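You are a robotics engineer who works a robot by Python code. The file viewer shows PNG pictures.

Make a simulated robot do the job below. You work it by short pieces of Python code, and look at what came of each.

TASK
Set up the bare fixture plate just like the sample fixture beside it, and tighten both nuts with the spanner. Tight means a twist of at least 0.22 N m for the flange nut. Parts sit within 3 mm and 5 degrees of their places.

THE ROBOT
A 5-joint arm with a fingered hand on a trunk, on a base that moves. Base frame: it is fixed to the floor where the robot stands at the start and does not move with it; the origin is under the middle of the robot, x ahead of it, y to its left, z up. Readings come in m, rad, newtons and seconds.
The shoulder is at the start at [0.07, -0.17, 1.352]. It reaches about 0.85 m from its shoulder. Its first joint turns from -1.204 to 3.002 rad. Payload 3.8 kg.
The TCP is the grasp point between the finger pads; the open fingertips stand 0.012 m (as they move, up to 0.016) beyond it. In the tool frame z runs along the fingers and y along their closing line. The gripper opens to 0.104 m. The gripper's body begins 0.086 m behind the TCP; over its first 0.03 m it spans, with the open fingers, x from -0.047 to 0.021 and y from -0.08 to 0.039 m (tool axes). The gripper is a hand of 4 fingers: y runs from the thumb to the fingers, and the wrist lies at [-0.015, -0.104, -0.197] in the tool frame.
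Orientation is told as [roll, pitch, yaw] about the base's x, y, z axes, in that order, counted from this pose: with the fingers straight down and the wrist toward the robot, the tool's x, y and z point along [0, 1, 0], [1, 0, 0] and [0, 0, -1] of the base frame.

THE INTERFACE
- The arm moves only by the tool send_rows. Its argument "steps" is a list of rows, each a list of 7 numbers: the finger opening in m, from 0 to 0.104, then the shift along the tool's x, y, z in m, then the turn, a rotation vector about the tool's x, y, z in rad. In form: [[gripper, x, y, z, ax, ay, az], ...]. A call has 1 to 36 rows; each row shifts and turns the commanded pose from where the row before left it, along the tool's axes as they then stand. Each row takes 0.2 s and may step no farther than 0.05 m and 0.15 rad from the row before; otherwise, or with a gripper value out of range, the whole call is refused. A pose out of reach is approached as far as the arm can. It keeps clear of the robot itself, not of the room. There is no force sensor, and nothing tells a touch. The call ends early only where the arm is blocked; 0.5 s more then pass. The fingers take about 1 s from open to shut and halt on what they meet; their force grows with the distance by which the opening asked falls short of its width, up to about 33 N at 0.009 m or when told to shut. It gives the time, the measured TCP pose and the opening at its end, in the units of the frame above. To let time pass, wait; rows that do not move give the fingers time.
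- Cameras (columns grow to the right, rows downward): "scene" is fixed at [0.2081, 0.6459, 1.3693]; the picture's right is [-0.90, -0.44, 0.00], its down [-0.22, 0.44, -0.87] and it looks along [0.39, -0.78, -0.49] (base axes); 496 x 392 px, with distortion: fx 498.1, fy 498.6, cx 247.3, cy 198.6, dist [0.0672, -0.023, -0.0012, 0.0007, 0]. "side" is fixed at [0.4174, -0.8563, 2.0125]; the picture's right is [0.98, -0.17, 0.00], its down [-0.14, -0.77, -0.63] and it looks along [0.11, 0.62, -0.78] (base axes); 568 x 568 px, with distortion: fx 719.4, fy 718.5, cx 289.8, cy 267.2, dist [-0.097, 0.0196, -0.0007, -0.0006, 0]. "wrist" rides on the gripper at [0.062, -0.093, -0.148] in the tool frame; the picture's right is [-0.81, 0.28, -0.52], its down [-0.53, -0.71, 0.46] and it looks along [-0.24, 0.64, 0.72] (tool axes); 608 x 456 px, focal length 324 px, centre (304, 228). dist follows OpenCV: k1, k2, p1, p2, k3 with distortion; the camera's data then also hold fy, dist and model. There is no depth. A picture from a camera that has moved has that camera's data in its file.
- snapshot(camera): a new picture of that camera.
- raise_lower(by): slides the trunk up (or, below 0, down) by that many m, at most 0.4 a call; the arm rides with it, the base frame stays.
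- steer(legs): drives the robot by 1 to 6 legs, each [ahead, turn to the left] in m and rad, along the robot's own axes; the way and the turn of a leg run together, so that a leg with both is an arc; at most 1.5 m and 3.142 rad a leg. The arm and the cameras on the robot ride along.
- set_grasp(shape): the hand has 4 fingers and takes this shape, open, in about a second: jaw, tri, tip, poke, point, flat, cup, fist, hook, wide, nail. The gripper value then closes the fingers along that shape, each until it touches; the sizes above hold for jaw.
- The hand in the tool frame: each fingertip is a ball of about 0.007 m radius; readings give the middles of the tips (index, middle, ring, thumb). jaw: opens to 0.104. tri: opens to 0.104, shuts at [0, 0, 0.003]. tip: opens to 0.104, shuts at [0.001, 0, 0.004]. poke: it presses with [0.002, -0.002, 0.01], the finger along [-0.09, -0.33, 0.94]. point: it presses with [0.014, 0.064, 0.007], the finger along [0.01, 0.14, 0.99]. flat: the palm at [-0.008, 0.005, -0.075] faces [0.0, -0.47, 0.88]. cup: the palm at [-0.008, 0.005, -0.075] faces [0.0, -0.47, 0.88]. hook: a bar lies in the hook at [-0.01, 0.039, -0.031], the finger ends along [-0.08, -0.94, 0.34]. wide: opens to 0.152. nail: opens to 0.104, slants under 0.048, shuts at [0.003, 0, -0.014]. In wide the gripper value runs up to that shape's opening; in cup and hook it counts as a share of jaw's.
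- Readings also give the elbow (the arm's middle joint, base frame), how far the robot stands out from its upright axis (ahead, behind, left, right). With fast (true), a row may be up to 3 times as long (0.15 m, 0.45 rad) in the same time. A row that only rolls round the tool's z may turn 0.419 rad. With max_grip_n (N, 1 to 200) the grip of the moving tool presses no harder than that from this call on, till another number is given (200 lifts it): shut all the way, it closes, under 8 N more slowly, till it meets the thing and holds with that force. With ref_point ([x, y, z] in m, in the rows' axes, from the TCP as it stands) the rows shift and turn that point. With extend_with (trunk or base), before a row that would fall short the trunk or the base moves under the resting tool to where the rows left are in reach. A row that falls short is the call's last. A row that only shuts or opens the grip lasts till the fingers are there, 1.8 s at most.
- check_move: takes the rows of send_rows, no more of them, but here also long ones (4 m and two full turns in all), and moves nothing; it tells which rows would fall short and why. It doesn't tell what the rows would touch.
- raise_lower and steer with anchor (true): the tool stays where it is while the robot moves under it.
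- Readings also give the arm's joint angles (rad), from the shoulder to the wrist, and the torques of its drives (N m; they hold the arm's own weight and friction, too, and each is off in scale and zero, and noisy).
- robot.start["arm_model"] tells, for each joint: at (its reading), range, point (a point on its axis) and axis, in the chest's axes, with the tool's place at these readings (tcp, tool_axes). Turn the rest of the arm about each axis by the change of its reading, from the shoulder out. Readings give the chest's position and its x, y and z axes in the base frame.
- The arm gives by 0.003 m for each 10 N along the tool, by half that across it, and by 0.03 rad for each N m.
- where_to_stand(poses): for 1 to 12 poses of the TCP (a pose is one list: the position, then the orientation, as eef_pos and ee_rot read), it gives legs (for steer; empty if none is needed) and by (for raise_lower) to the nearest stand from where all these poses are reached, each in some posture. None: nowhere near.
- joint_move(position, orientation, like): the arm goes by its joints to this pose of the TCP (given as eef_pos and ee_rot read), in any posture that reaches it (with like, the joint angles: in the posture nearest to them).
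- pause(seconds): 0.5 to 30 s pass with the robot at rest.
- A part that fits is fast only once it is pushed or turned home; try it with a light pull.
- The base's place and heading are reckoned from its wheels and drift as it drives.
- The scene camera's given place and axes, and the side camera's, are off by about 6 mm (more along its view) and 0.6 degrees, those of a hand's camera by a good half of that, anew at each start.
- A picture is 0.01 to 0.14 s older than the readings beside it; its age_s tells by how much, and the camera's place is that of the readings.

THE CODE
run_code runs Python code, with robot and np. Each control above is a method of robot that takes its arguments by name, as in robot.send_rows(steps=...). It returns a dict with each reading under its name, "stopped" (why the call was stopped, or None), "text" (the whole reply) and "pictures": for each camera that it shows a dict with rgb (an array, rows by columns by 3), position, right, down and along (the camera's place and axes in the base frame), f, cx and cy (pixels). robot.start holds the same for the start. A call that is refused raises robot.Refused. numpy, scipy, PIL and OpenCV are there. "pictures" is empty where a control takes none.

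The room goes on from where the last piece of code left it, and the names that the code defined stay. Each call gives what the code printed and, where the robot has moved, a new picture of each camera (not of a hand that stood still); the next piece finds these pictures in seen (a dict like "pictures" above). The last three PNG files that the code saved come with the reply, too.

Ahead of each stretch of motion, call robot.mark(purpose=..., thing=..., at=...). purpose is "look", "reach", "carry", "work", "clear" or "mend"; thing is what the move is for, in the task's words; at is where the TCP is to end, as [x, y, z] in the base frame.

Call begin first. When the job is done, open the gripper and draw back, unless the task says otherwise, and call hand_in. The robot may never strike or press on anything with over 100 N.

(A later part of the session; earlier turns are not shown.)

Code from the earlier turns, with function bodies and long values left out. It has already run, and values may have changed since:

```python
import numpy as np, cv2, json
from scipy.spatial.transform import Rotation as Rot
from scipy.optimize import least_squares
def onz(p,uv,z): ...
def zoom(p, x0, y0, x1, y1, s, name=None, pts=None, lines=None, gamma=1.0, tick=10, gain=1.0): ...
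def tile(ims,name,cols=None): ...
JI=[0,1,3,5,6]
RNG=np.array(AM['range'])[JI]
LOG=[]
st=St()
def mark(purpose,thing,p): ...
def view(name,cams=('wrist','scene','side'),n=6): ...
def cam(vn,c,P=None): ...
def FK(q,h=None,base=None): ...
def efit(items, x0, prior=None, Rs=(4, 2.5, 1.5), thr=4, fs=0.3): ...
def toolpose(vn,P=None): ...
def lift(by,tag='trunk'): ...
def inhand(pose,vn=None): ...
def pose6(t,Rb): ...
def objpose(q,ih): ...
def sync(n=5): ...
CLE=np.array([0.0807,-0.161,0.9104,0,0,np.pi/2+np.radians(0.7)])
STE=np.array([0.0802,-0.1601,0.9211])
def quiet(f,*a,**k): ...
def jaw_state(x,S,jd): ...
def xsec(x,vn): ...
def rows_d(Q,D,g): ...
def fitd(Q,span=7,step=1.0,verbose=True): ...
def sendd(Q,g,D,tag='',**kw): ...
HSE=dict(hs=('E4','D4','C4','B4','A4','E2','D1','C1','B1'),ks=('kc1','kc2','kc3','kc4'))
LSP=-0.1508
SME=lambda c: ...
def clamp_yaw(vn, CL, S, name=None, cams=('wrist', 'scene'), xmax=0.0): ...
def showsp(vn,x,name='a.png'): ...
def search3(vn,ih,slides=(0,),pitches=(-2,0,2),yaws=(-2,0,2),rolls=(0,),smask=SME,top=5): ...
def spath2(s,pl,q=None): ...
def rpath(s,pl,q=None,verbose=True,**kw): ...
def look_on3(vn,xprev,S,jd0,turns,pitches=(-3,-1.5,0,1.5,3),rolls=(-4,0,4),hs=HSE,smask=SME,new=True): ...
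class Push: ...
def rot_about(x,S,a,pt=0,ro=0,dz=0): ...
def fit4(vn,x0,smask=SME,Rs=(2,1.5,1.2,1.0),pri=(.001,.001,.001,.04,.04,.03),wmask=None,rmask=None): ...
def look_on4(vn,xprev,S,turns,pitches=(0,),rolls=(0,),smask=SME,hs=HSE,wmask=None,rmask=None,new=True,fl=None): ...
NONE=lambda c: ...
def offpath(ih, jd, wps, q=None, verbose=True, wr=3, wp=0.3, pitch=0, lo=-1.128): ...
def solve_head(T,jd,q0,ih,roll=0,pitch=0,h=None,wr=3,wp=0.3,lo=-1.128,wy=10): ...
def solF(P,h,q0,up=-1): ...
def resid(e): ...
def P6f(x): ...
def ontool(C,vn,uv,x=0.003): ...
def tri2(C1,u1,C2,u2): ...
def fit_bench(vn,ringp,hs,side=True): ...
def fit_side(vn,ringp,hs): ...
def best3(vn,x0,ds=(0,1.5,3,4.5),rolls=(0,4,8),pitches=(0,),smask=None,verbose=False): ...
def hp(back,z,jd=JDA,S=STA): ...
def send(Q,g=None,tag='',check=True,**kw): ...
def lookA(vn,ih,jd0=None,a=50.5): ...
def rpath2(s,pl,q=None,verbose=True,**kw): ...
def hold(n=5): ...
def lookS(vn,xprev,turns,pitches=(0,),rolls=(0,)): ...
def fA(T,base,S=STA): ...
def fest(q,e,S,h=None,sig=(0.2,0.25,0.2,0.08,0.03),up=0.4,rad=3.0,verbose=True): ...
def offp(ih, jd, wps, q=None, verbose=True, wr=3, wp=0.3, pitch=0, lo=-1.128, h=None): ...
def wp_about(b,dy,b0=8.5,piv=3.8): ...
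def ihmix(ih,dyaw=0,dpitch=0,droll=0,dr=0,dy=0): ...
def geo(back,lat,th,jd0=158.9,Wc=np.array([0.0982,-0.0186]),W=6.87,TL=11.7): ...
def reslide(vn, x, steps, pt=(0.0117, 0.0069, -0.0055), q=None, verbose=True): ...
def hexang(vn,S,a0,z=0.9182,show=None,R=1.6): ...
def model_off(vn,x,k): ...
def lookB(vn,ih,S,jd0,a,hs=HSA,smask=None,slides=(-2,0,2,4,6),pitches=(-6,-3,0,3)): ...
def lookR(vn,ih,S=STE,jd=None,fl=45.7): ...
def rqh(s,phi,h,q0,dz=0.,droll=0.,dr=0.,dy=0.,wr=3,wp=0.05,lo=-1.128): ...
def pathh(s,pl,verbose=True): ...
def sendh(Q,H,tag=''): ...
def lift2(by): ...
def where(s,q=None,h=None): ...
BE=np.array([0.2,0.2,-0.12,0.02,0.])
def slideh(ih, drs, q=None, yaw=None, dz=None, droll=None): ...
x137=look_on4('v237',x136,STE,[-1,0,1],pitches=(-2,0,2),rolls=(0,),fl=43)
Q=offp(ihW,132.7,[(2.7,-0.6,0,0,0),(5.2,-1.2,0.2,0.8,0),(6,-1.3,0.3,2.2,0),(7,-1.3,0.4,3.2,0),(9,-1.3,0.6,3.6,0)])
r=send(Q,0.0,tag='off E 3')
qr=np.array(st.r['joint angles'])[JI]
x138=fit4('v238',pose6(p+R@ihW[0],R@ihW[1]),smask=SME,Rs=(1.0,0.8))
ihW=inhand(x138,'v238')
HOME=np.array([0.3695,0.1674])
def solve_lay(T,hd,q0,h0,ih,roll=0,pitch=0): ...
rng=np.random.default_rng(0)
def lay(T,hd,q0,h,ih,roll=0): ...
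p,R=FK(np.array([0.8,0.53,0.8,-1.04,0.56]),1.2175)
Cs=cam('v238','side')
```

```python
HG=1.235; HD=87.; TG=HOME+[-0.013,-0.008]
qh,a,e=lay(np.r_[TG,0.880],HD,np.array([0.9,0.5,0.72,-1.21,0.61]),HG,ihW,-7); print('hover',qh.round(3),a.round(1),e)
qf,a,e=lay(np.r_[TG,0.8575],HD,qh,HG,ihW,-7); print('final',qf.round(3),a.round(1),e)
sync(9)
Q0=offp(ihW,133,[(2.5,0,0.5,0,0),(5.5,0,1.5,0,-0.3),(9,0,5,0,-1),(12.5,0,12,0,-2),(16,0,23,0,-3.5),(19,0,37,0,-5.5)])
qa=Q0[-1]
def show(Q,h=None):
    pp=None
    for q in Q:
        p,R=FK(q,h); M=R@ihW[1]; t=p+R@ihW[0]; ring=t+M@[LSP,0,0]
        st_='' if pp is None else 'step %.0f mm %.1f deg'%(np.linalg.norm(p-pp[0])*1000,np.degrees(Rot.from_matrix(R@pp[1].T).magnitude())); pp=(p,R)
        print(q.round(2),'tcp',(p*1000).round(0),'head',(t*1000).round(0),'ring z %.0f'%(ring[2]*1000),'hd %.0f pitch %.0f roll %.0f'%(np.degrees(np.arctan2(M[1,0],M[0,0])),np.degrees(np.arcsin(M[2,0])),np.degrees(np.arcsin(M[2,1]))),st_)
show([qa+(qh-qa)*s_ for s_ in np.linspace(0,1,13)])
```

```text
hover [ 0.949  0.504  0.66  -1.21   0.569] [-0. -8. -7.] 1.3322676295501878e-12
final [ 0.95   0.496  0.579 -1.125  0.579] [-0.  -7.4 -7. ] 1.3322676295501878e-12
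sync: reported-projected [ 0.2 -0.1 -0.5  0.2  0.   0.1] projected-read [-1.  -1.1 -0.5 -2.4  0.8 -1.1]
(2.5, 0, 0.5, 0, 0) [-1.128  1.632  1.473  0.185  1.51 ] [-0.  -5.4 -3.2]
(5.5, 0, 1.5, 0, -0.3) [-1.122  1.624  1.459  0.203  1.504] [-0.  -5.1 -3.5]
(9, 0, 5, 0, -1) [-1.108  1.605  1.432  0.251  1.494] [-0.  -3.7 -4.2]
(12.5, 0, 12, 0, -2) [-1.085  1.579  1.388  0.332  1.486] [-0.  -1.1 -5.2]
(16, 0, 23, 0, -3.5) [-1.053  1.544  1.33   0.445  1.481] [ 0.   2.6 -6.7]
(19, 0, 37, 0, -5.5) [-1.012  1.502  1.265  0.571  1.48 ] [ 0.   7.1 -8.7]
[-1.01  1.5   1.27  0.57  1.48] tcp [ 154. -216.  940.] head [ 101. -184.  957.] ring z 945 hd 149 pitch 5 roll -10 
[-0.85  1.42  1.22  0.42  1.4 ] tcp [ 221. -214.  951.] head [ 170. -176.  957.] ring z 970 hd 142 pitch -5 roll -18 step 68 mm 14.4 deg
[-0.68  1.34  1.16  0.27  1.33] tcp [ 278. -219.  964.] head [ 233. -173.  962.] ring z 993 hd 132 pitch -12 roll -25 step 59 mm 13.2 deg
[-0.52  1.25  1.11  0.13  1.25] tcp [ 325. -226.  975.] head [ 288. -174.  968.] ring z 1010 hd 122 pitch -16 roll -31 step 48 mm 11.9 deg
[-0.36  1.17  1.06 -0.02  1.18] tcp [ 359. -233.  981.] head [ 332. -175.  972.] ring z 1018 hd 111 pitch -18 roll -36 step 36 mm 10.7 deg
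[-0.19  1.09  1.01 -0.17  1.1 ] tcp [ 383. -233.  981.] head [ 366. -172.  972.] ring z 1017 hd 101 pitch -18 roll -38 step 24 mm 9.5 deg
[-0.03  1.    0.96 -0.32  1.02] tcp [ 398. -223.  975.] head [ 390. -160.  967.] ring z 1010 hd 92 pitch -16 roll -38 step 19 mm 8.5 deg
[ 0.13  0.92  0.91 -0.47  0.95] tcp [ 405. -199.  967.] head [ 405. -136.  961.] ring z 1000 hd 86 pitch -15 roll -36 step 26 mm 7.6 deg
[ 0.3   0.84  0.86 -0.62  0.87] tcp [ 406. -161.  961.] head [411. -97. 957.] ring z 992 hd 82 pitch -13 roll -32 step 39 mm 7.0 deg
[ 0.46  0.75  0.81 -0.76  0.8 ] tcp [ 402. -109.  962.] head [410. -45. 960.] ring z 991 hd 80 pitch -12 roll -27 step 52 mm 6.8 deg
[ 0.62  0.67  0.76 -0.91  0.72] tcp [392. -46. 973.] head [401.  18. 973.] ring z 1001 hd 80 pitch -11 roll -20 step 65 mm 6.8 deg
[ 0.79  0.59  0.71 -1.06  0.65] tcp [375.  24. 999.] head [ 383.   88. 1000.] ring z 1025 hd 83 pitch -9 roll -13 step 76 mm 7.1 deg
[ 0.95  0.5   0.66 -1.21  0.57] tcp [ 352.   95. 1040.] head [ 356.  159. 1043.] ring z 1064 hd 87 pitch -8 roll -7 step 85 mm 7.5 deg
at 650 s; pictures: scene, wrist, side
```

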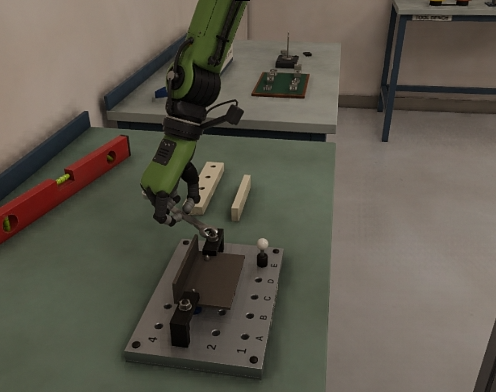

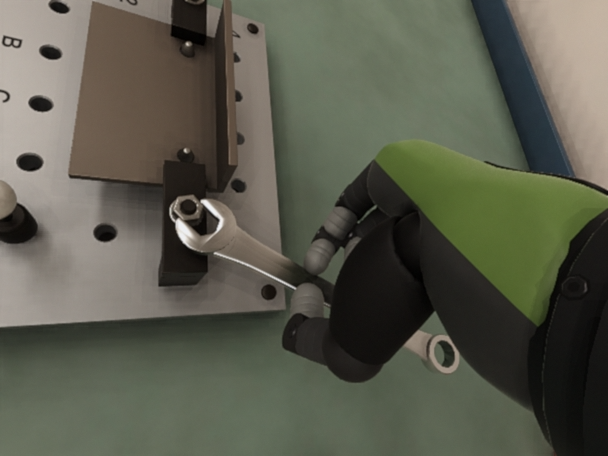

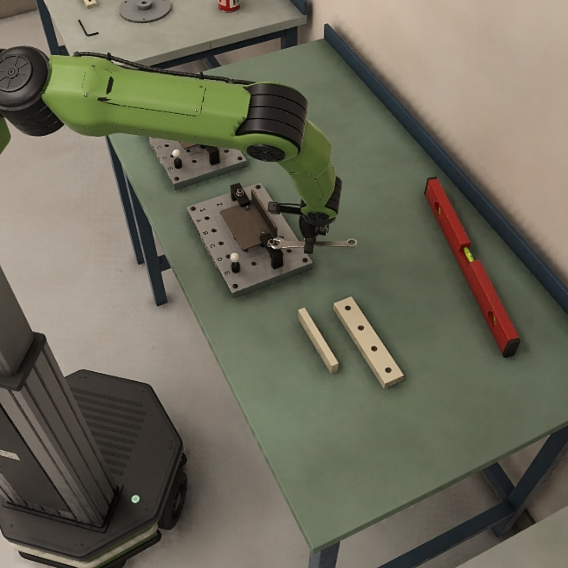

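```python
Qs=Q0[:5]; qa=Qs[-1]; qprev=Qs[-2]; N=29
ta=objpose(qa,ihW)[:3]; tb=objpose(qh,ihW)[:3]
t=np.arange(1,N+1)/N; v=np.minimum(np.minimum(0.75+t*3,1.0),0.25+(1-t)*5); ss=np.cumsum(v)/v.sum()
# quadratic Bezier for the head: leaves outward and upward, ends above the old place
c=ta+np.array([0.07,-0.005,0.075]); TT=np.array([(1-u)**2*ta+2*u*(1-u)*c+u*u*tb for u in np.linspace(0,1,400)]); L=np.r_[0,np.cumsum(np.linalg.norm(np.diff(TT,axis=0),axis=1))]; TP=np.array([TT[np.argmin(abs(L-s_*L[-1]))] for s_ in ss])
def f(x):
    Q=np.vstack([qprev,qa,x.reshape(-1,5),qh,qh]); out=[(np.diff(Q,2,axis=0)*300).ravel(),(np.diff(Q,axis=0)*20).ravel()]
    for q,T_ in zip(Q[2:-2],TP):
        p,R=FK(q); M=R@ihW[1]; out.append(np.r_[(p+R@ihW[0]-T_)*300,M[2,0]*6,(M[2,1]+0.12)*6])
    return np.concatenate(out)
x0=np.array([qa+(qh-qa)*s_ for s_ in ss[:-1]]).ravel(); lo=np.tile(np.maximum(RNG[:,0]+.03,[-1.12,-9,0.3,-9,-9]),N-1); hi=np.tile(RNG[:,1]-.03,N-1)
sol=least_squares(f,x0,bounds=(lo,hi),max_nfev=30); QP=np.vstack([Qs,sol.x.reshape(-1,5),qh]); show(QP)
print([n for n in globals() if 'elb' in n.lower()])
print(robot.check_move(steps=rows_d(QP,np.zeros(len(QP)),0.0))['text'][:300])
```

```text
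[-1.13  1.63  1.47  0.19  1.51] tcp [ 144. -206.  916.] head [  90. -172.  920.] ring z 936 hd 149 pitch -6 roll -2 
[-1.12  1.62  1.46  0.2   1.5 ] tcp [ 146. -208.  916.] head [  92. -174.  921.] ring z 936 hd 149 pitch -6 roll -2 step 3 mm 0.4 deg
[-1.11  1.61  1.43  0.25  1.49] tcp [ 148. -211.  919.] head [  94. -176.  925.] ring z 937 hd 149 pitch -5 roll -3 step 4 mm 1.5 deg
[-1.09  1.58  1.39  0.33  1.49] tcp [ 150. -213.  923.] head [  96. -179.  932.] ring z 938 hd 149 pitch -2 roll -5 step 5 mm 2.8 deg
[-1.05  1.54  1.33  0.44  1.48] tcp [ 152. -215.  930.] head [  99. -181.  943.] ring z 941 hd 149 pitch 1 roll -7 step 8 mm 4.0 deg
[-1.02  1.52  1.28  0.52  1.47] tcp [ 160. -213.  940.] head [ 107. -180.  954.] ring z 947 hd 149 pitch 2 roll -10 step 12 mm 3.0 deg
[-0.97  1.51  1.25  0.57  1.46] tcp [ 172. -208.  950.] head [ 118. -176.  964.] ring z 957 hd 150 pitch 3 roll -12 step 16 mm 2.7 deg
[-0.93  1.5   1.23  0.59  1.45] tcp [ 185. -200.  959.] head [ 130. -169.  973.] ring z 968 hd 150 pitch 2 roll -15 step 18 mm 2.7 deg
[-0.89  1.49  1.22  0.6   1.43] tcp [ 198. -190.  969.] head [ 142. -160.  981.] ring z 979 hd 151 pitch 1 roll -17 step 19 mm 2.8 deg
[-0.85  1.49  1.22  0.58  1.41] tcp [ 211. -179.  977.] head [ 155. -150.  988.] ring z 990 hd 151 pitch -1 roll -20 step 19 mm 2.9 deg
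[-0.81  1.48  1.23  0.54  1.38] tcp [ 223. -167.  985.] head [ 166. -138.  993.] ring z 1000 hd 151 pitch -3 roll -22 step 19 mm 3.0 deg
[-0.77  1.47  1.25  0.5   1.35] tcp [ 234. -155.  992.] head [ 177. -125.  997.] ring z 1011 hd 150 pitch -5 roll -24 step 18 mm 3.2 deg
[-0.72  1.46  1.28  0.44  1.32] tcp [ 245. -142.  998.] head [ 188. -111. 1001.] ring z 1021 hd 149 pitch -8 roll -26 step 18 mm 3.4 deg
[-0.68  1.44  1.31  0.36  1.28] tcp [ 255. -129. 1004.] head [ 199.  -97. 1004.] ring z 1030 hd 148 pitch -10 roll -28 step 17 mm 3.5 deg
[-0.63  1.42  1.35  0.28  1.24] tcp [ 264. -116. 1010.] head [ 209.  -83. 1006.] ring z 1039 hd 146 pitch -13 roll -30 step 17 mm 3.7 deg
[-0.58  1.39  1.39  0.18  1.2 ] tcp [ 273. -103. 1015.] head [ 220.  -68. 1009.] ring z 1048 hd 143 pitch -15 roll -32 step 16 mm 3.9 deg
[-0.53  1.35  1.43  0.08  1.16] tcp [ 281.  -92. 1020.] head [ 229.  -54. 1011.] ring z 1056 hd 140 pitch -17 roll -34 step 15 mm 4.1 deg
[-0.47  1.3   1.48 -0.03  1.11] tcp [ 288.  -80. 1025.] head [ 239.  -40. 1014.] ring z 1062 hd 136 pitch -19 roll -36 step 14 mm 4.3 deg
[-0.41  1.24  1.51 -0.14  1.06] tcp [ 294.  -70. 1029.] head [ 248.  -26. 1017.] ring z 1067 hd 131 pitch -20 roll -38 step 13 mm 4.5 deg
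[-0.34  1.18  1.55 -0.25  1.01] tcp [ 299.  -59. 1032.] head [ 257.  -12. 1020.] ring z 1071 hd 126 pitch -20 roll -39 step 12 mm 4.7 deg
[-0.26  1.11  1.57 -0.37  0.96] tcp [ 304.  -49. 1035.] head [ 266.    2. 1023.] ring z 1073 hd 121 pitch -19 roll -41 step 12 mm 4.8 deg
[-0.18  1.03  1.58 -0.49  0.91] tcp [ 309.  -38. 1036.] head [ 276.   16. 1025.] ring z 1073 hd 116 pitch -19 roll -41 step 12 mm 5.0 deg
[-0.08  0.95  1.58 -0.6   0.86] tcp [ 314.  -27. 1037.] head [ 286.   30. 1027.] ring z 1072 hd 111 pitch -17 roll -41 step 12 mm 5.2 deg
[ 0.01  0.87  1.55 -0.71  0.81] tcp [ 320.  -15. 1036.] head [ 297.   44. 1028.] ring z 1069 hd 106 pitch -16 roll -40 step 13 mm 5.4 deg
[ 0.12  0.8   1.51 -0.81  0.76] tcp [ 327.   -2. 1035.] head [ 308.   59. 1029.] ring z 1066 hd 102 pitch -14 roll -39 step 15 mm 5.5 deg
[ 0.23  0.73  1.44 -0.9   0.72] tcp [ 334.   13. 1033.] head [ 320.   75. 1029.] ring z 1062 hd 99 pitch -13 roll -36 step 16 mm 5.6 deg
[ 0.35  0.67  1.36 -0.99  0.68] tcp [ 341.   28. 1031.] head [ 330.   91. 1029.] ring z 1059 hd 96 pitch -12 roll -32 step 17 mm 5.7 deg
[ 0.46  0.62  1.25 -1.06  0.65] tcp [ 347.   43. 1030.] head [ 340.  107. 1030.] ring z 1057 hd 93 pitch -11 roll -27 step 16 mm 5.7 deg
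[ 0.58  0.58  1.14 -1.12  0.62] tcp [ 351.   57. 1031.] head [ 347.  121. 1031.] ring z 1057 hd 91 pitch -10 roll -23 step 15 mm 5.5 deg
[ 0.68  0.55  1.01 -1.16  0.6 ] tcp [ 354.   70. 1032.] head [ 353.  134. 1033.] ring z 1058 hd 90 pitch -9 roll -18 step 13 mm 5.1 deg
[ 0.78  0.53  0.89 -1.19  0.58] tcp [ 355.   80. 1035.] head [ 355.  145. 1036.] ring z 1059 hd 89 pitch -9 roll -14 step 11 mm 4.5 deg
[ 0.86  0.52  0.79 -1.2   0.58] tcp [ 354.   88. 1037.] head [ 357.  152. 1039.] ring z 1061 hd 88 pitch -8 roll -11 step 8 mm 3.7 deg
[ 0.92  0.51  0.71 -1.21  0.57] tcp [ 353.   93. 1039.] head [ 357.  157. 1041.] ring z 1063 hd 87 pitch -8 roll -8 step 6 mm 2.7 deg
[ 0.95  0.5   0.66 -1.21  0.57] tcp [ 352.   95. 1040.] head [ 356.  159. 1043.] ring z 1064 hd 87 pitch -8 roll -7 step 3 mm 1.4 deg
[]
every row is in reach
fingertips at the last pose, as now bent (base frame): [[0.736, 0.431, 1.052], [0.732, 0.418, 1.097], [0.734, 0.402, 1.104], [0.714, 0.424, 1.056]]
at 650 s; pictures: scene, wrist, side
```

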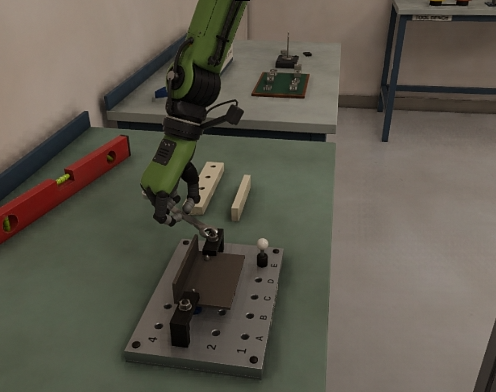

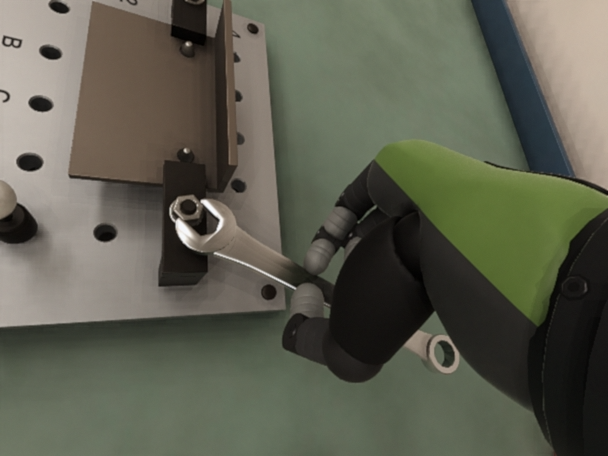

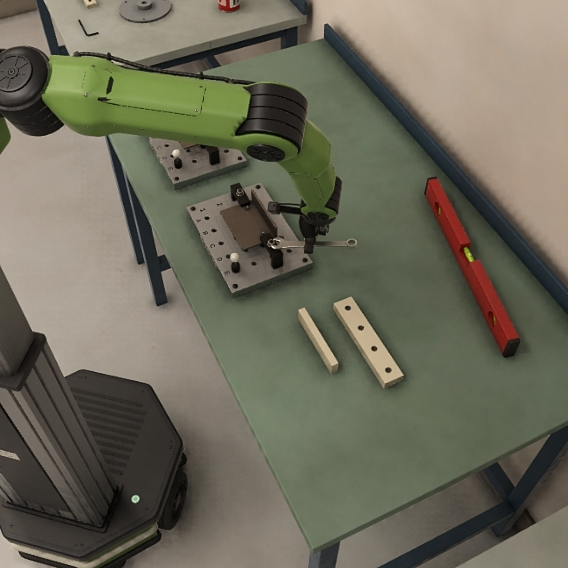

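```python
r=send(QP[:4],0.0,tag='off E 4'); print(r['fingertips'][0],r['fingertips'][3],r['opening'],resid(r).round(2))
x139=lookR('v239',ihW,STE,133,43); _=hexang('v239',STE,43); clamp_yaw('v239',CLE,STE)
```

```text
[off E 4] t=651.2 stop=None eef=[0.6246, 0.0706, 0.9231] open=0.007 dq=[-0.0006 -0.0008  0.0007  0.0007  0.0011] chest=[0.0164, 0.0049, 1.3978] odo=[0.0198, 0.0046, 1.198]
   reached-planned mm [-0.7 -0.1 -0.2]
[0.0029, 0.011, -0.0137] [0.0024, -0.0123, -0.015] 0.007 [ 0.57  0.33 -0.46  0.12 -0.04]
D [-0.0002  0.0002 -0.0002  0.0004 -0.0024  0.0004]
rigid : back 24.1 lat(centre) 1.3 lat(tips) 1.5 | yaw err 1.1 pitch -1.1 roll -5.3 | tip bottoms 924.8 926.0 centre bottom 925.6
res 0.37 n 274 r 62.4 centre-mid y 0.9 z 5.6 | pitch -7.0 roll -15.6 yaw 1.9| idx edge-ball [-4.4  3.2] thumb edge-ball [6.1 8.1] sep 23.3
fitted: back 23.3 lat(centre) 1.5 lat(tips) 1.7 | yaw err 1.1 pitch -0.1 roll -7.4 | tip bottoms 925.4 927.1 centre bottom 926.3
v239 offset [-0.08  0.06] flats 41.9 af 13.26 [ 53.  62.  81. 102.  50.  24.]
v239 ['wrist yaw off 0.95 (res 0.12 n 27) shift [-1.   0.4]', 'scene yaw off 0.38 (res 0.09 n 18) shift [-0.1  0.1]']
at 651 s; pictures: scene, wrist, side, a.png
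```

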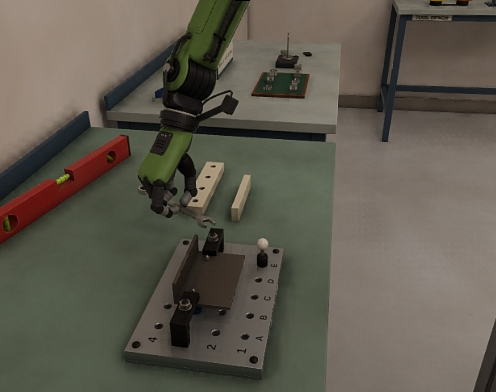

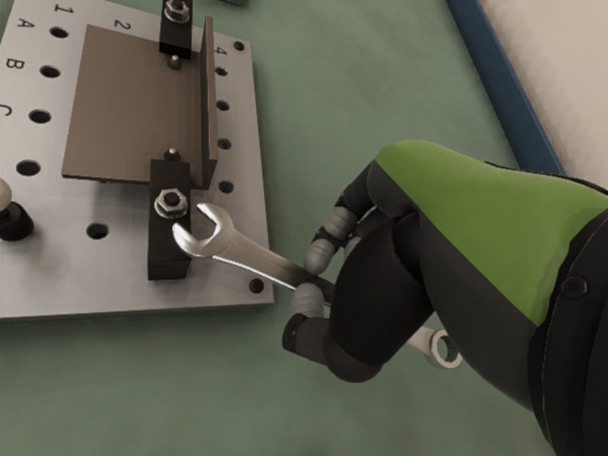

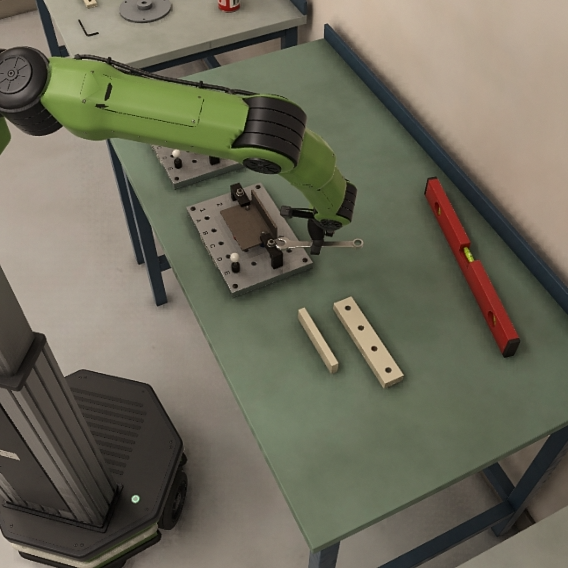

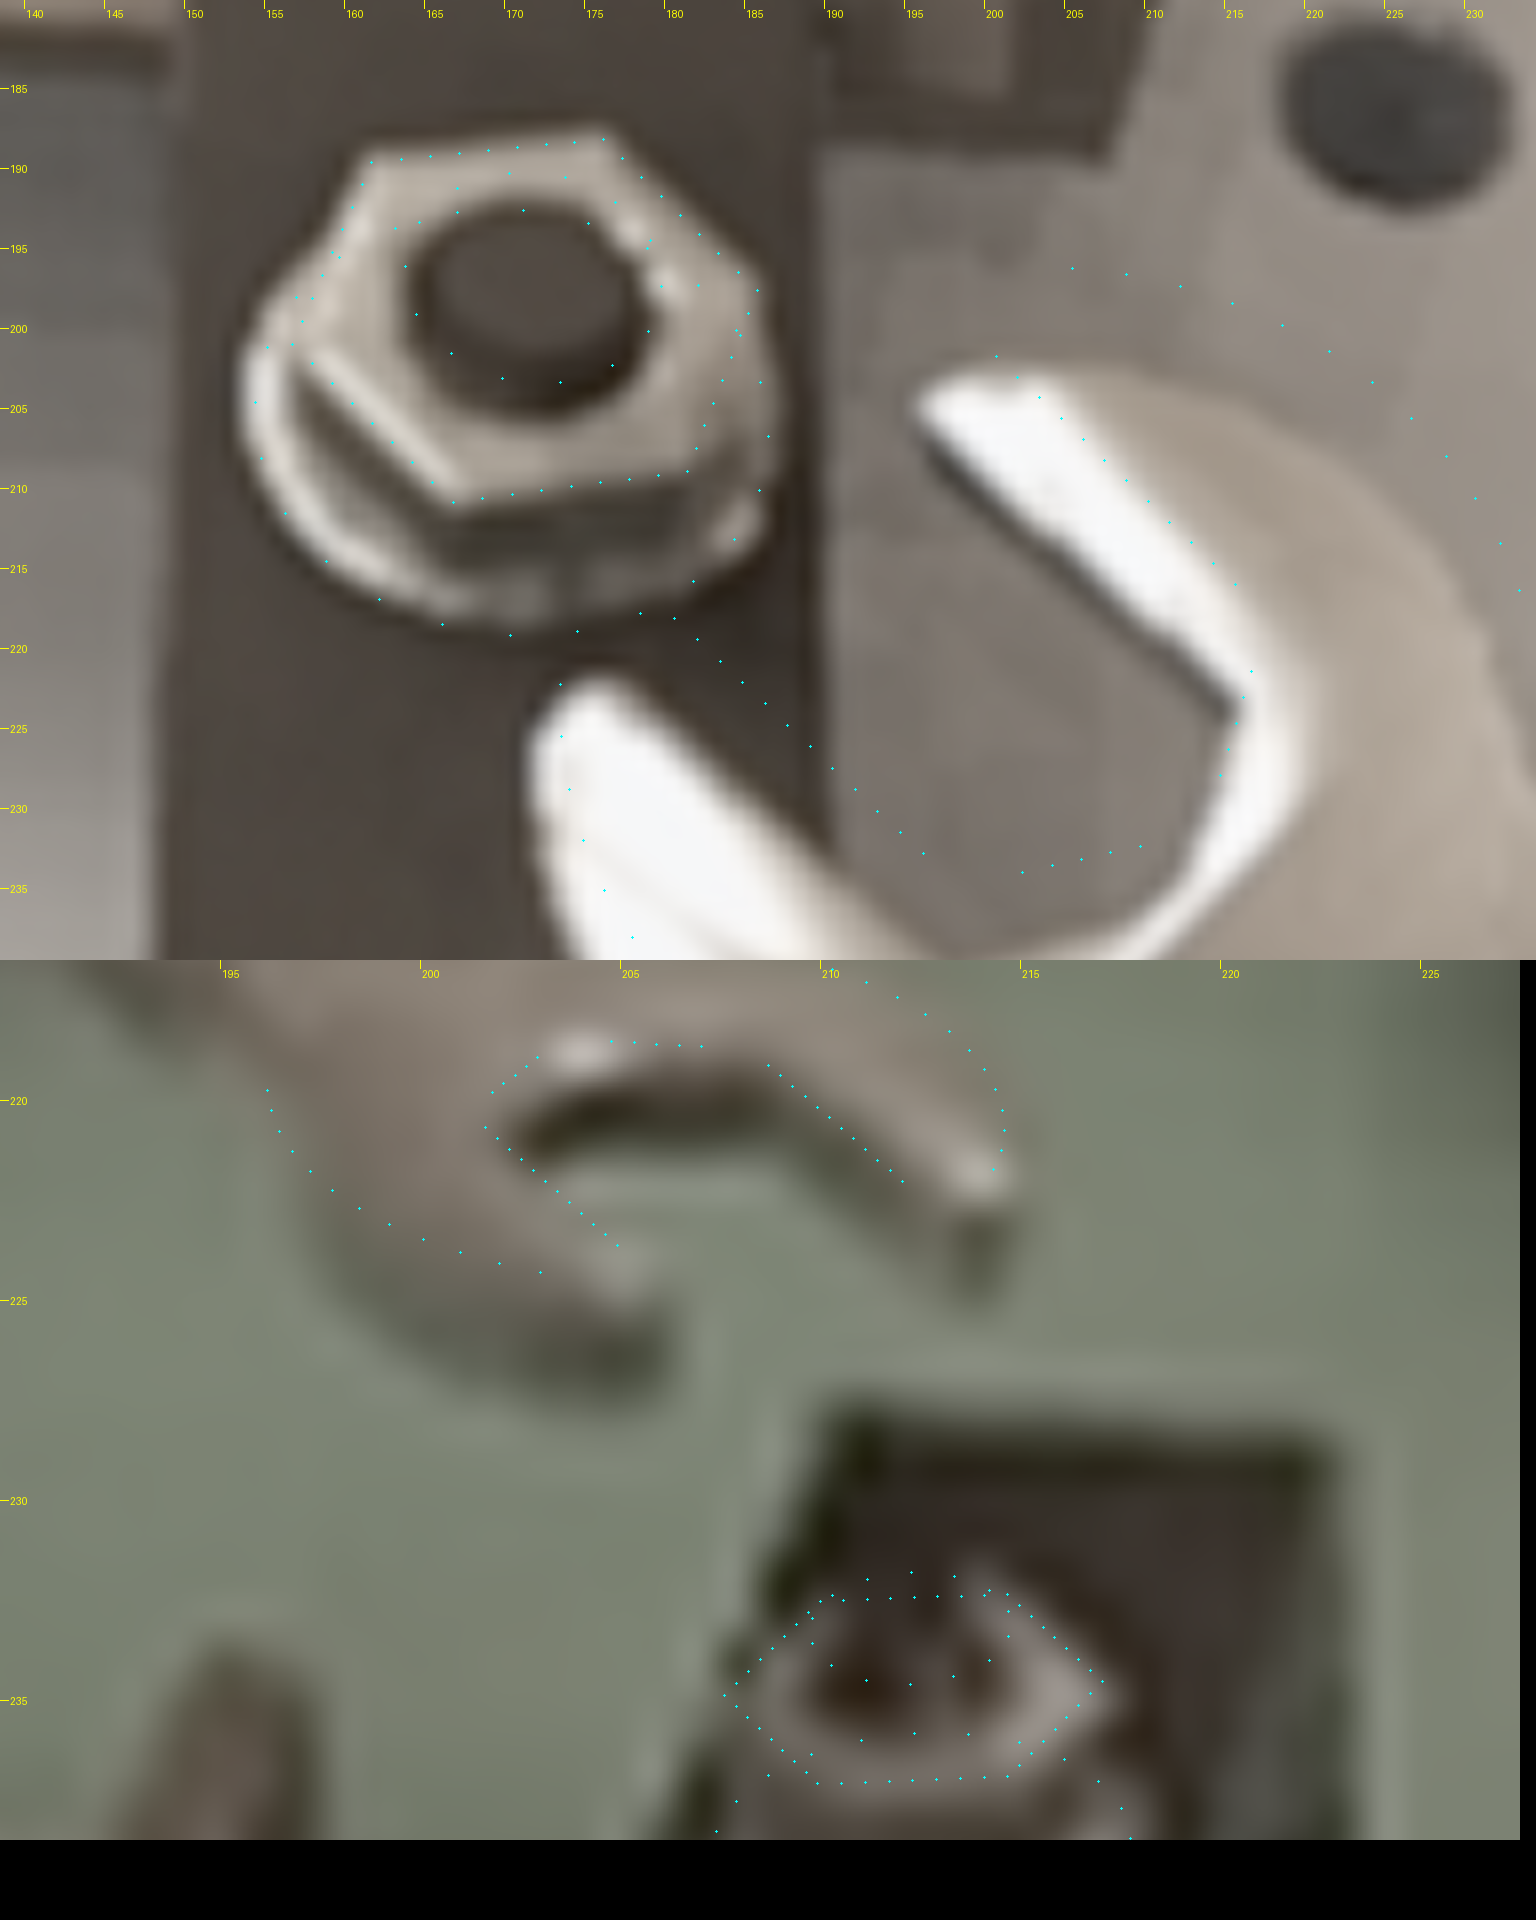

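```python
x139=fit4('v239',quiet(search3,'v239',ihW,slides=(-1,0,1,2),pitches=(-4.5,-3,-1.5,0,1.5),yaws=(-3,-2,-1,0,1),smask=SME,top=8),smask=SME,Rs=(1.2,0.8)); print('res %.2f'%efit.res,xsec(x139,'v239'))
sync(9); Q=QP[4:]; D=fitd(Q,verbose=False); print(D)
mark('carry','spanner back to its place on the bench',FK(qf,HG)[0])
r=sendd(Q,0.0,D,'spanner back'); print(r['fingertips'][0],r['fingertips'][3],r['opening'],r['elbow'])
```

```text
res 0.28 r 61.6 centre-mid y 0.9 z 6.2 | pitch -8.8 roll -13.0 yaw 0.1| idx edge-ball [-4.3  4.1] thumb edge-ball [6.1 8.3] sep 23.3
sync: reported-projected [ 0.2 -0.1 -0.4  0.2  0.1  0.1] projected-read [ 0.6 -0.3  0.2 -2.3 -0.7  0.9]
[-1.5  0.   0.5  0.5  1.5  1.5  0.5  1.   2.   1.   1.   0.5  0.5  1.5  1.5  1.5  1.5  1.5  1.5  1.5  1.5  1.5  1.5  1.5  1.5  1.5  1.5  1.5  1.5
  1.5]
[spanner back] t=652.5 stop=None eef=[0.6613, 0.0977, 0.9657] open=0.007 dq=[-1.8622  0.9966  0.5561  1.8143  0.8725] chest=[0.0163, 0.0053, 1.3977] odo=[0.0198, 0.0046, 1.198]
time: 652.5
eef_pos: [0.6613, 0.0977, 0.9657]
ee_rot: [0.155, -0.052, 1.394]
opening: 0.007
shape: nail
fingertips: [[0.0029, 0.011, -0.0137], [-0.0094, -0.0026, -0.0569], [-0.0248, -0.0052, -0.0637], [0.0024, -0.0123, -0.015]]
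joint angles: [-0.913, 1.501, 0.0, 1.216, 0.0, 0.604, 1.442]
joint torques: [4.1, 10.04, -0.08, -1.34, 0.08, 0.26, 0.04]
elbow: [0.5155, -0.1143, 1.36]
out of reach, approached as far as the arm can: row 5 (row 5: the arm can't take that pose from this posture; short by 0.009 m and 0.017 rad)
joints allow a turn about the tool's z of: [0.0, 0.0]
trunk travel left (down, up): [-0.85, 0.09]
robot x, y, heading: [0.0198, 0.0046, 1.198]
stands out: [0.374, 0.272, 0.309, 0.681]
chest position: [0.0163, 0.0053, 1.3977]
chest axes: [[0.3643, 0.9313, -0.0002], [-0.9313, 0.3643, 0.0004], [0.0004, 0.0, 1.0]]
   reached-planned mm [-159.9 -291.4  -74.8] trunk 1.3977 dq [-1.862  0.997  0.556  1.814  0.873]
sync: reported-projected [ 1.2 -1.  -1.7  1.2  0.4  0.8] projected-read [ 0.5  1.4 -0.9 -1.  -3.  -0.4]
Traceback (most recent call last):
  File "code481", line 4, in <module>
    r=sendd(Q,0.0,D,'spanner back'); print(r['fingertips'][0],r['fingertips'][3],r['opening'],r['elbow'])
  File "code280", line 7, in sendd
    if r['stopped'] or 'out of reach' in r['text']: raise RuntimeError('fell short: '+r['text'][:300])
                                                    ^^^^^^^^^^^^^^^^^^^^^^^^^^^^^^^^^^^^^^^^^^^^^^^^^^
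RuntimeError: fell short: time: 652.5
eef_pos: [0.6613, 0.0977, 0.9657]
ee_rot: [0.155, -0.052, 1.394]
opening: 0.007
shape: nail
fingertips: [[0.0029, 0.011, -0.0137], [-0.0094, -0.0026, -0.0569], [-0.0248, -0.0052, -0.0637], [0.0024, -0.0123, -0.015]]
joint angles: [-0.913, 1.501, 0.0, 1.216, 0.0, 0.604, 1.442]
joint torqu
at 653 s; pictures: scene, wrist, side
```

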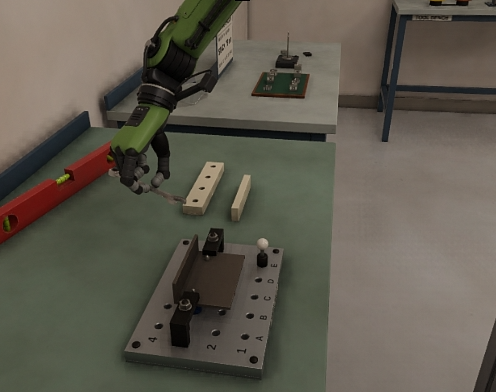

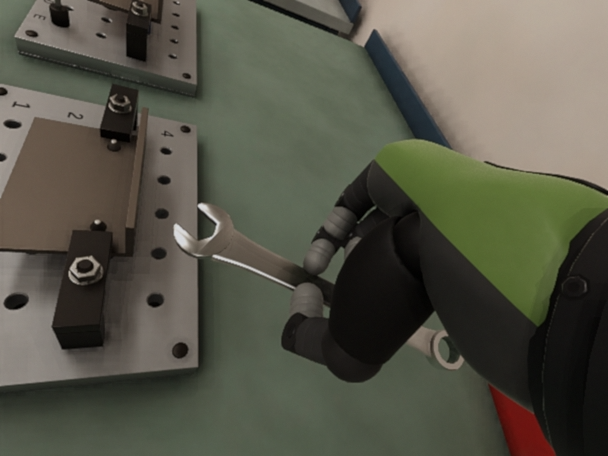

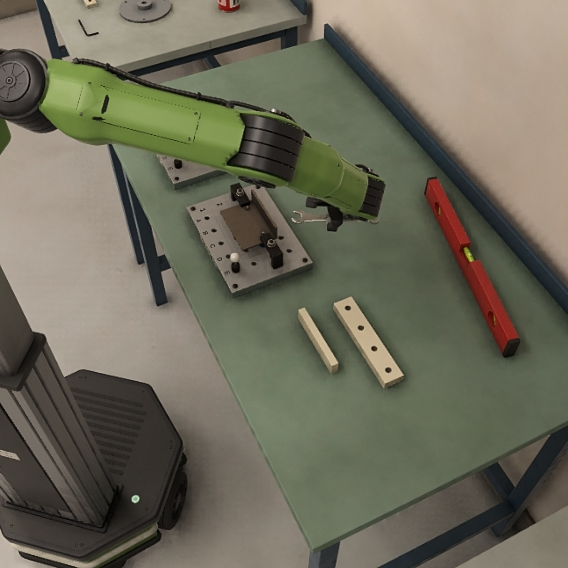

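```python
ihW=inhand(x139,'v239')
qh,a,e=lay(np.r_[TG,0.880],HD,qh,HG,ihW,-7); qf,a2,e=lay(np.r_[TG,0.8575],HD,qh,HG,ihW,-7); print(qh.round(3),a.round(1),qf.round(3),a2.round(1))
from scipy.interpolate import CubicSpline
K=np.vstack([st.q,QP[9:-1],qh]); K[1:4]+=(st.q-QP[7]*0.5-QP[8]*0.5)*np.array([[.7],[.4],[.2]])
d=[0]
for a_,b_ in zip(K[:-1],K[1:]):
    pa,Ra=FK(a_); pb,Rb=FK(b_); d.append(d[-1]+np.hypot(np.linalg.norm(pa-pb)*1000,np.degrees(Rot.from_matrix(Ra@Rb.T).magnitude())*2))
cs=CubicSpline(d,K); N=36; t=np.arange(1,N+1)/N; v=np.minimum(np.minimum(0.5+t*2,1.0),0.25+(1-t)*7); ss=np.cumsum(v)/v.sum(); Q=cs(ss*d[-1]); show(Q[:12])
for D0 in (-3,-1.5,0,1.5,3,4.5):
    D=D0*np.minimum(np.arange(1,N+1)/10,1); print(D0,robot.check_move(steps=rows_d(Q,D,0.0))['text'][:110].replace('\n',' '))
```

```text
[ 0.938  0.506  0.681 -1.217  0.61 ] [ 0.  -8.2 -7. ] [ 0.936  0.498  0.603 -1.134  0.62 ] [ 0.  -7.7 -7. ]
[-0.9   1.5   1.22  0.6   1.43] tcp [ 196. -191.  968.] head [ 140. -163.  979.] ring z 980 hd 152 pitch -0 roll -17 
[-0.88  1.49  1.22  0.59  1.42] tcp [ 202. -187.  972.] head [ 145. -159.  982.] ring z 984 hd 152 pitch -1 roll -18 step 8 mm 1.2 deg
[-0.86  1.49  1.22  0.59  1.41] tcp [ 207. -182.  976.] head [ 151. -154.  985.] ring z 989 hd 152 pitch -2 roll -19 step 8 mm 1.3 deg
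[-0.84  1.49  1.22  0.57  1.4 ] tcp [ 213. -176.  979.] head [ 157. -148.  987.] ring z 995 hd 152 pitch -3 roll -20 step 9 mm 1.4 deg
[-0.82  1.48  1.23  0.56  1.39] tcp [ 220. -170.  983.] head [ 163. -142.  990.] ring z 1000 hd 152 pitch -4 roll -21 step 10 mm 1.6 deg
[-0.79  1.48  1.24  0.53  1.37] tcp [ 226. -163.  987.] head [ 169. -135.  993.] ring z 1006 hd 152 pitch -5 roll -22 step 10 mm 1.8 deg
[-0.77  1.48  1.25  0.5   1.35] tcp [ 233. -156.  991.] head [ 176. -127.  995.] ring z 1012 hd 152 pitch -7 roll -24 step 11 mm 2.0 deg
[-0.74  1.47  1.27  0.46  1.33] tcp [ 240. -147.  995.] head [ 183. -119.  997.] ring z 1019 hd 151 pitch -8 roll -25 step 12 mm 2.2 deg
[-0.71  1.46  1.29  0.42  1.31] tcp [ 248. -138. 1000.] head [ 191. -109.  999.] ring z 1025 hd 150 pitch -10 roll -26 step 12 mm 2.4 deg
[-0.68  1.45  1.31  0.37  1.29] tcp [ 255. -129. 1004.] head [ 198.  -99. 1001.] ring z 1032 hd 149 pitch -12 roll -28 step 12 mm 2.5 deg
[-0.65  1.43  1.34  0.31  1.26] tcp [ 261. -120. 1008.] head [ 206.  -89. 1003.] ring z 1039 hd 148 pitch -14 roll -29 step 12 mm 2.6 deg
[-0.61  1.41  1.37  0.24  1.23] tcp [ 268. -111. 1012.] head [ 213.  -78. 1005.] ring z 1045 hd 146 pitch -16 roll -30 step 12 mm 2.8 deg
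-3 would fall short: row 5 (row 5: the arm can't take that pose from this posture; short by 0.01 m and 0.017 rad;
-1.5 would fall short: row 6 (row 6: the arm can't take that pose from this posture; short by 0.012 m and 0.035 rad
0 would fall short: row 9, 21, 23, 25, 27, 29, 31, 32, 34 (row 9: the arm can't take that pose from this posture
1.5 every row is in reach fingertips at the last pose, as now bent (base frame): [[0.737, 0.431, 1.052], [0.733, 0
3 every row is in reach fingertips at the last pose, as now bent (base frame): [[0.737, 0.431, 1.054], [0.733, 0
4.5 every row is in reach fingertips at the last pose, as now bent (base frame): [[0.737, 0.431, 1.055], [0.733, 0
at 653 s; pictures: scene, wrist, side
```

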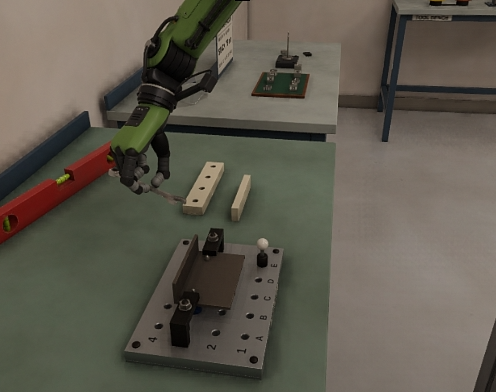

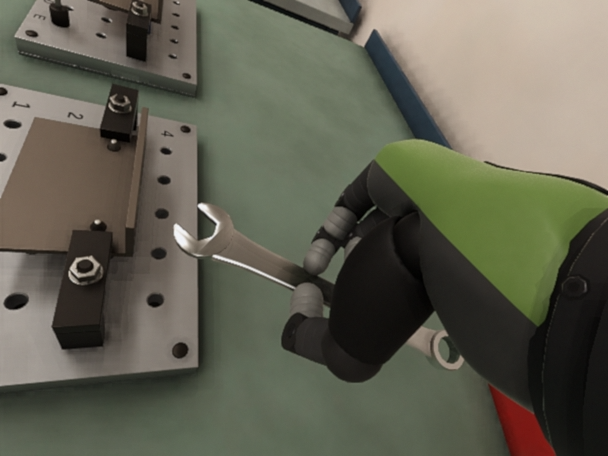

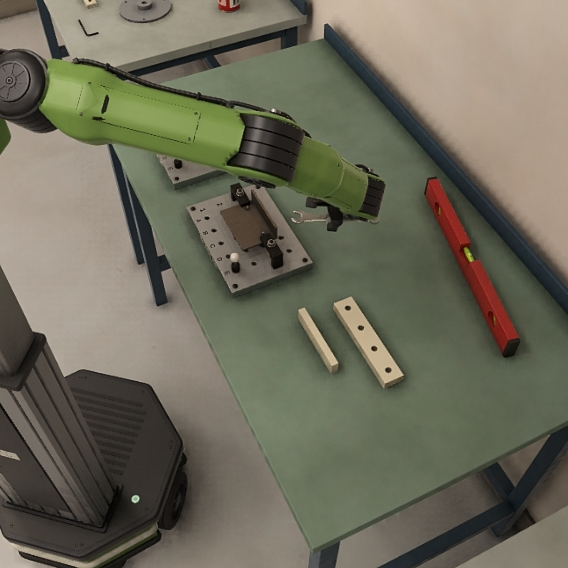

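```python
for D0 in (0.5,1,2,3,4,5,6,7,8,9):
    D=D0*np.minimum(np.arange(1,N+1)/3,1); print(D0,robot.check_move(steps=rows_d(Q,D,0.0))['text'][:70].replace('\n',' '))
```

```text
0.5 would fall short: row 9, 21, 23, 25, 27, 29, 31, 32, 34 (row 9: the ar
1 every row is in reach fingertips at the last pose, as now bent (base f
2 every row is in reach fingertips at the last pose, as now bent (base f
3 every row is in reach fingertips at the last pose, as now bent (base f
4 every row is in reach fingertips at the last pose, as now bent (base f
5 every row is in reach fingertips at the last pose, as now bent (base f
6 every row is in reach fingertips at the last pose, as now bent (base f
7 would fall short: row 3 (row 3: the arm can't take that pose from this
8 would fall short: row 3, 20, 22, 24, 25, 26, 27, 28, 29, 30, 31, 32, 3
9 would fall short: row 3, 20, 22, 24, 25, 26, 27, 28, 29, 30, 31, 32, 3
at 653 s; pictures: scene, wrist, side
```

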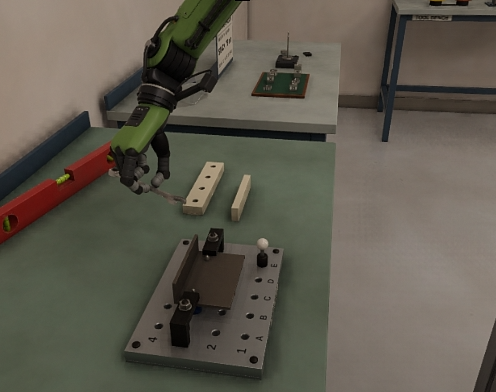

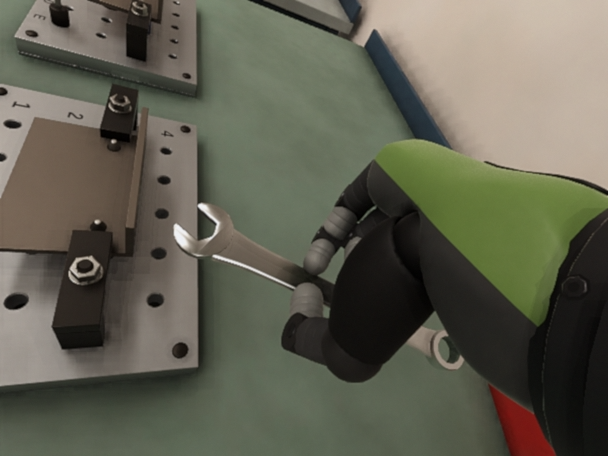

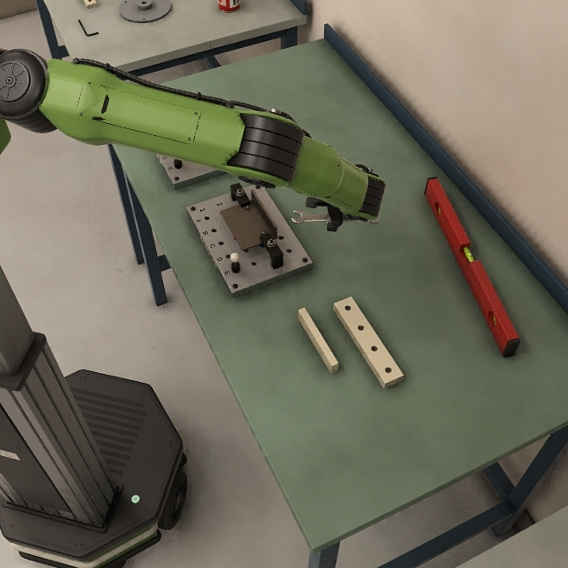

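```python
D=3.5*np.minimum(np.arange(1,N+1)/3,1)
r=sendd(Q,0.0,D,'spanner back'); print(r['fingertips'][0],r['fingertips'][3],r['opening'],r['elbow'])
```

```text
[spanner back] t=660.0 stop=None eef=[0.7269, 0.4269, 1.0413] open=0.007 dq=[ 0.0115 -0.0019 -0.0207  0.0144 -0.0038] chest=[0.0156, 0.0047, 1.3983] odo=[0.0198, 0.0046, 1.198]
   reached-planned mm [1.5 2.1 0.7] trunk 1.3983 dq [ 0.011 -0.002 -0.021  0.014 -0.004]
sync: reported-projected [ 0.8  0.  -0.1 -0.9  0.9 -0.6] projected-read [-1.1 -1.5  0.8 -0.2  3.6 -1.4]
[0.0029, 0.011, -0.0137] [0.0023, -0.0133, -0.0141] 0.007 [0.4481, 0.1929, 1.2479]
at 660 s; pictures: scene, wrist, side
```

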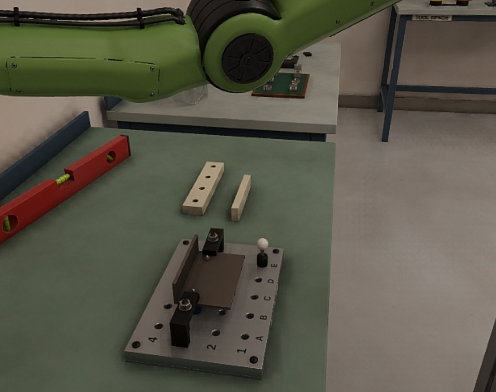

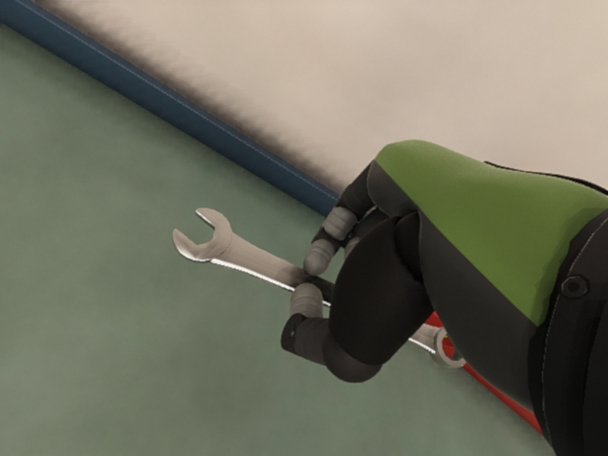

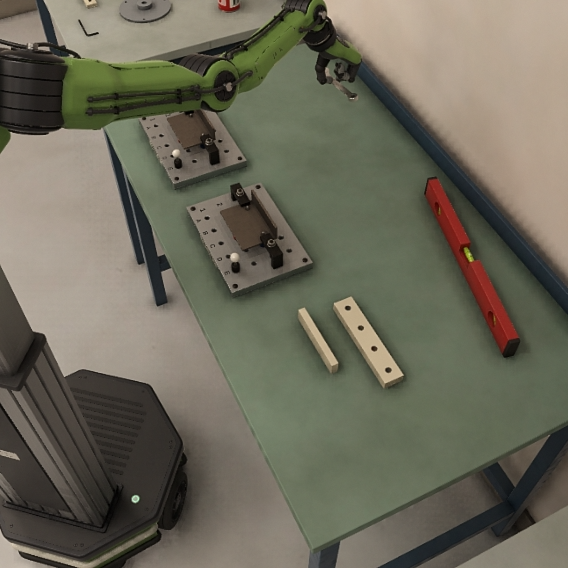

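```python
r=lift(HG-st.h); print(r['elbow'],r['opening'])
view('v240'); p,R=toolpose('v240'); xr=pose6(p+R@ihW[0],R@ihW[1]); print(xr.round(4))
```

```text
[trunk] t=662.7 stop=None eef=[0.7282, 0.427, 0.8791] open=0.0074 dq=[ 0.0001 -0.0005 -0.0008  0.0029  0.0004] chest=[0.016, 0.0047, 1.2351] odo=[0.0198, 0.0046, 1.198]
[-0.687, 0.253]
sync: reported-projected [ 0.1  0.  -0.  -0.1  0.1 -0.1] projected-read [-0.1  0.2 -0.9  1.4  1.4  0.2]
[0.4466, 0.1893, 1.0905] 0.0074
[ 0.3585  0.1602  0.8812 -0.1454 -0.1169  1.5294]
at 663 s; pictures: scene, wrist, side
```

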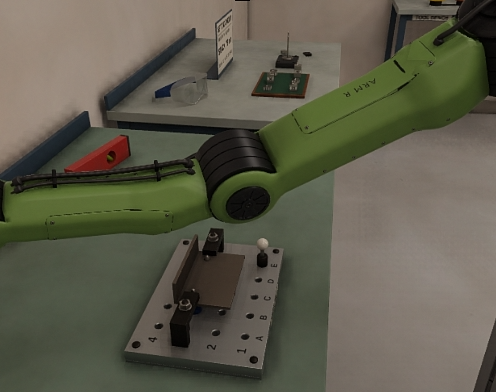

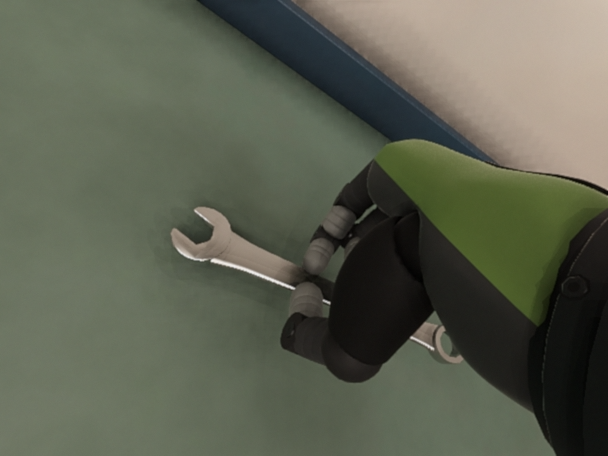

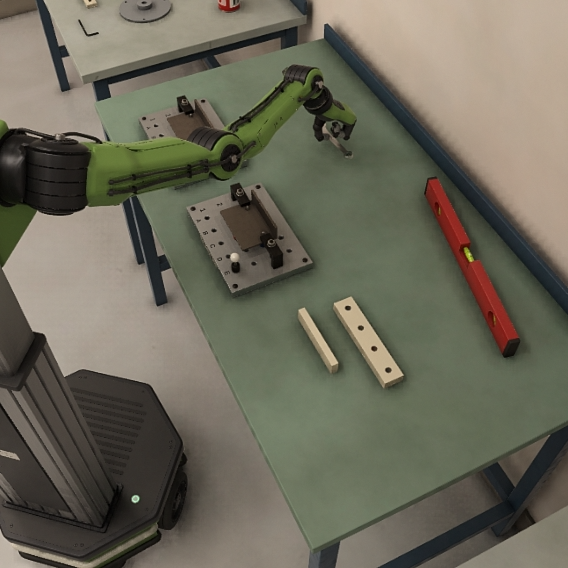

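```python
p,R=FK(st.q); ft=np.array(st.r['fingertips'])[[0,3]]; mid=ft.mean(0); P0=p+R@mid; print('mid',P0.round(4),'tips z',[(p+R@f_)[2].round(4) for f_ in ft])
def handq(P,q0,hd=HD,roll=-6.5):
    def f(q):
        p,R=FK(q); M=R@ihW[1]; return np.r_[(p+R@mid-P)*3000,3*np.degrees((np.arctan2(M[1,0],M[0,0])-np.radians(hd)+np.pi)%(2*np.pi)-np.pi),np.degrees(np.arcsin(M[2,1]))-roll]
    return least_squares(f,q0,bounds=(RNG[:,0]+.03,RNG[:,1]-.03)).x
Q=[];q=st.q
for z in (0.886,0.878,0.8715,0.8665,0.8628,0.8602):
    q=handq(np.r_[P0[:2],z],q,roll=-7); Q.append(q); p,R=FK(q); print(q.round(3),'tcp z %.4f'%p[2],'tips z',[(p+R@f_)[2].round(4) for f_ in ft],np.degrees(objpose(q,ihW)[3:]).round(1))
Q=np.array(Q); r=send(Q,0.0,tag='lay the spanner down'); print(r['fingertips'][0],r['fingertips'][3],r['opening'],resid(r).round(2))
view('v241'); Cw=cam('v241','wrist'); tile([zoom(Cw,150,180,480,390,4,gamma=.7)],'a.png')
```

```text
mid [0.3545 0.0999 0.8926] tips z [np.float64(0.8908), np.float64(0.8944)]
[ 0.949  0.503  0.636 -1.179  0.61 ] tcp z 0.8714 tips z [np.float64(0.8843), np.float64(0.8877)] [-8.1 -6.7 87.5]
[ 0.949  0.5    0.608 -1.15   0.613] tcp z 0.8634 tips z [np.float64(0.8763), np.float64(0.8797)] [-7.9 -6.7 87.5]
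[ 0.95   0.498  0.583 -1.124  0.616] tcp z 0.8569 tips z [np.float64(0.8698), np.float64(0.8732)] [-7.7 -6.7 87.5]
[ 0.952  0.496  0.562 -1.104  0.618] tcp z 0.8519 tips z [np.float64(0.8648), np.float64(0.8682)] [-7.6 -6.7 87.4]
[ 0.954  0.495  0.546 -1.088  0.619] tcp z 0.8482 tips z [np.float64(0.8611), np.float64(0.8645)] [-7.5 -6.7 87.4]
[ 0.955  0.494  0.534 -1.077  0.619] tcp z 0.8456 tips z [np.float64(0.8585), np.float64(0.8619)] [-7.4 -6.7 87.4]
[lay the spanner down] t=664.4 stop=None eef=[0.7268, 0.4277, 0.8447] open=0.008 dq=[ 0.0067 -0.0018 -0.0089  0.0045  0.0006] chest=[0.0161, 0.0047, 1.2352] odo=[0.0198, 0.0046, 1.198]
   reached-planned mm [0.2 2.  0.9]
[0.0042, 0.0104, -0.0139] [0.0032, -0.0137, -0.0149] 0.008 [ 0.62  0.2   0.06  0.11 -0.02]
at 664 s; pictures: scene, wrist, side, a.png
```

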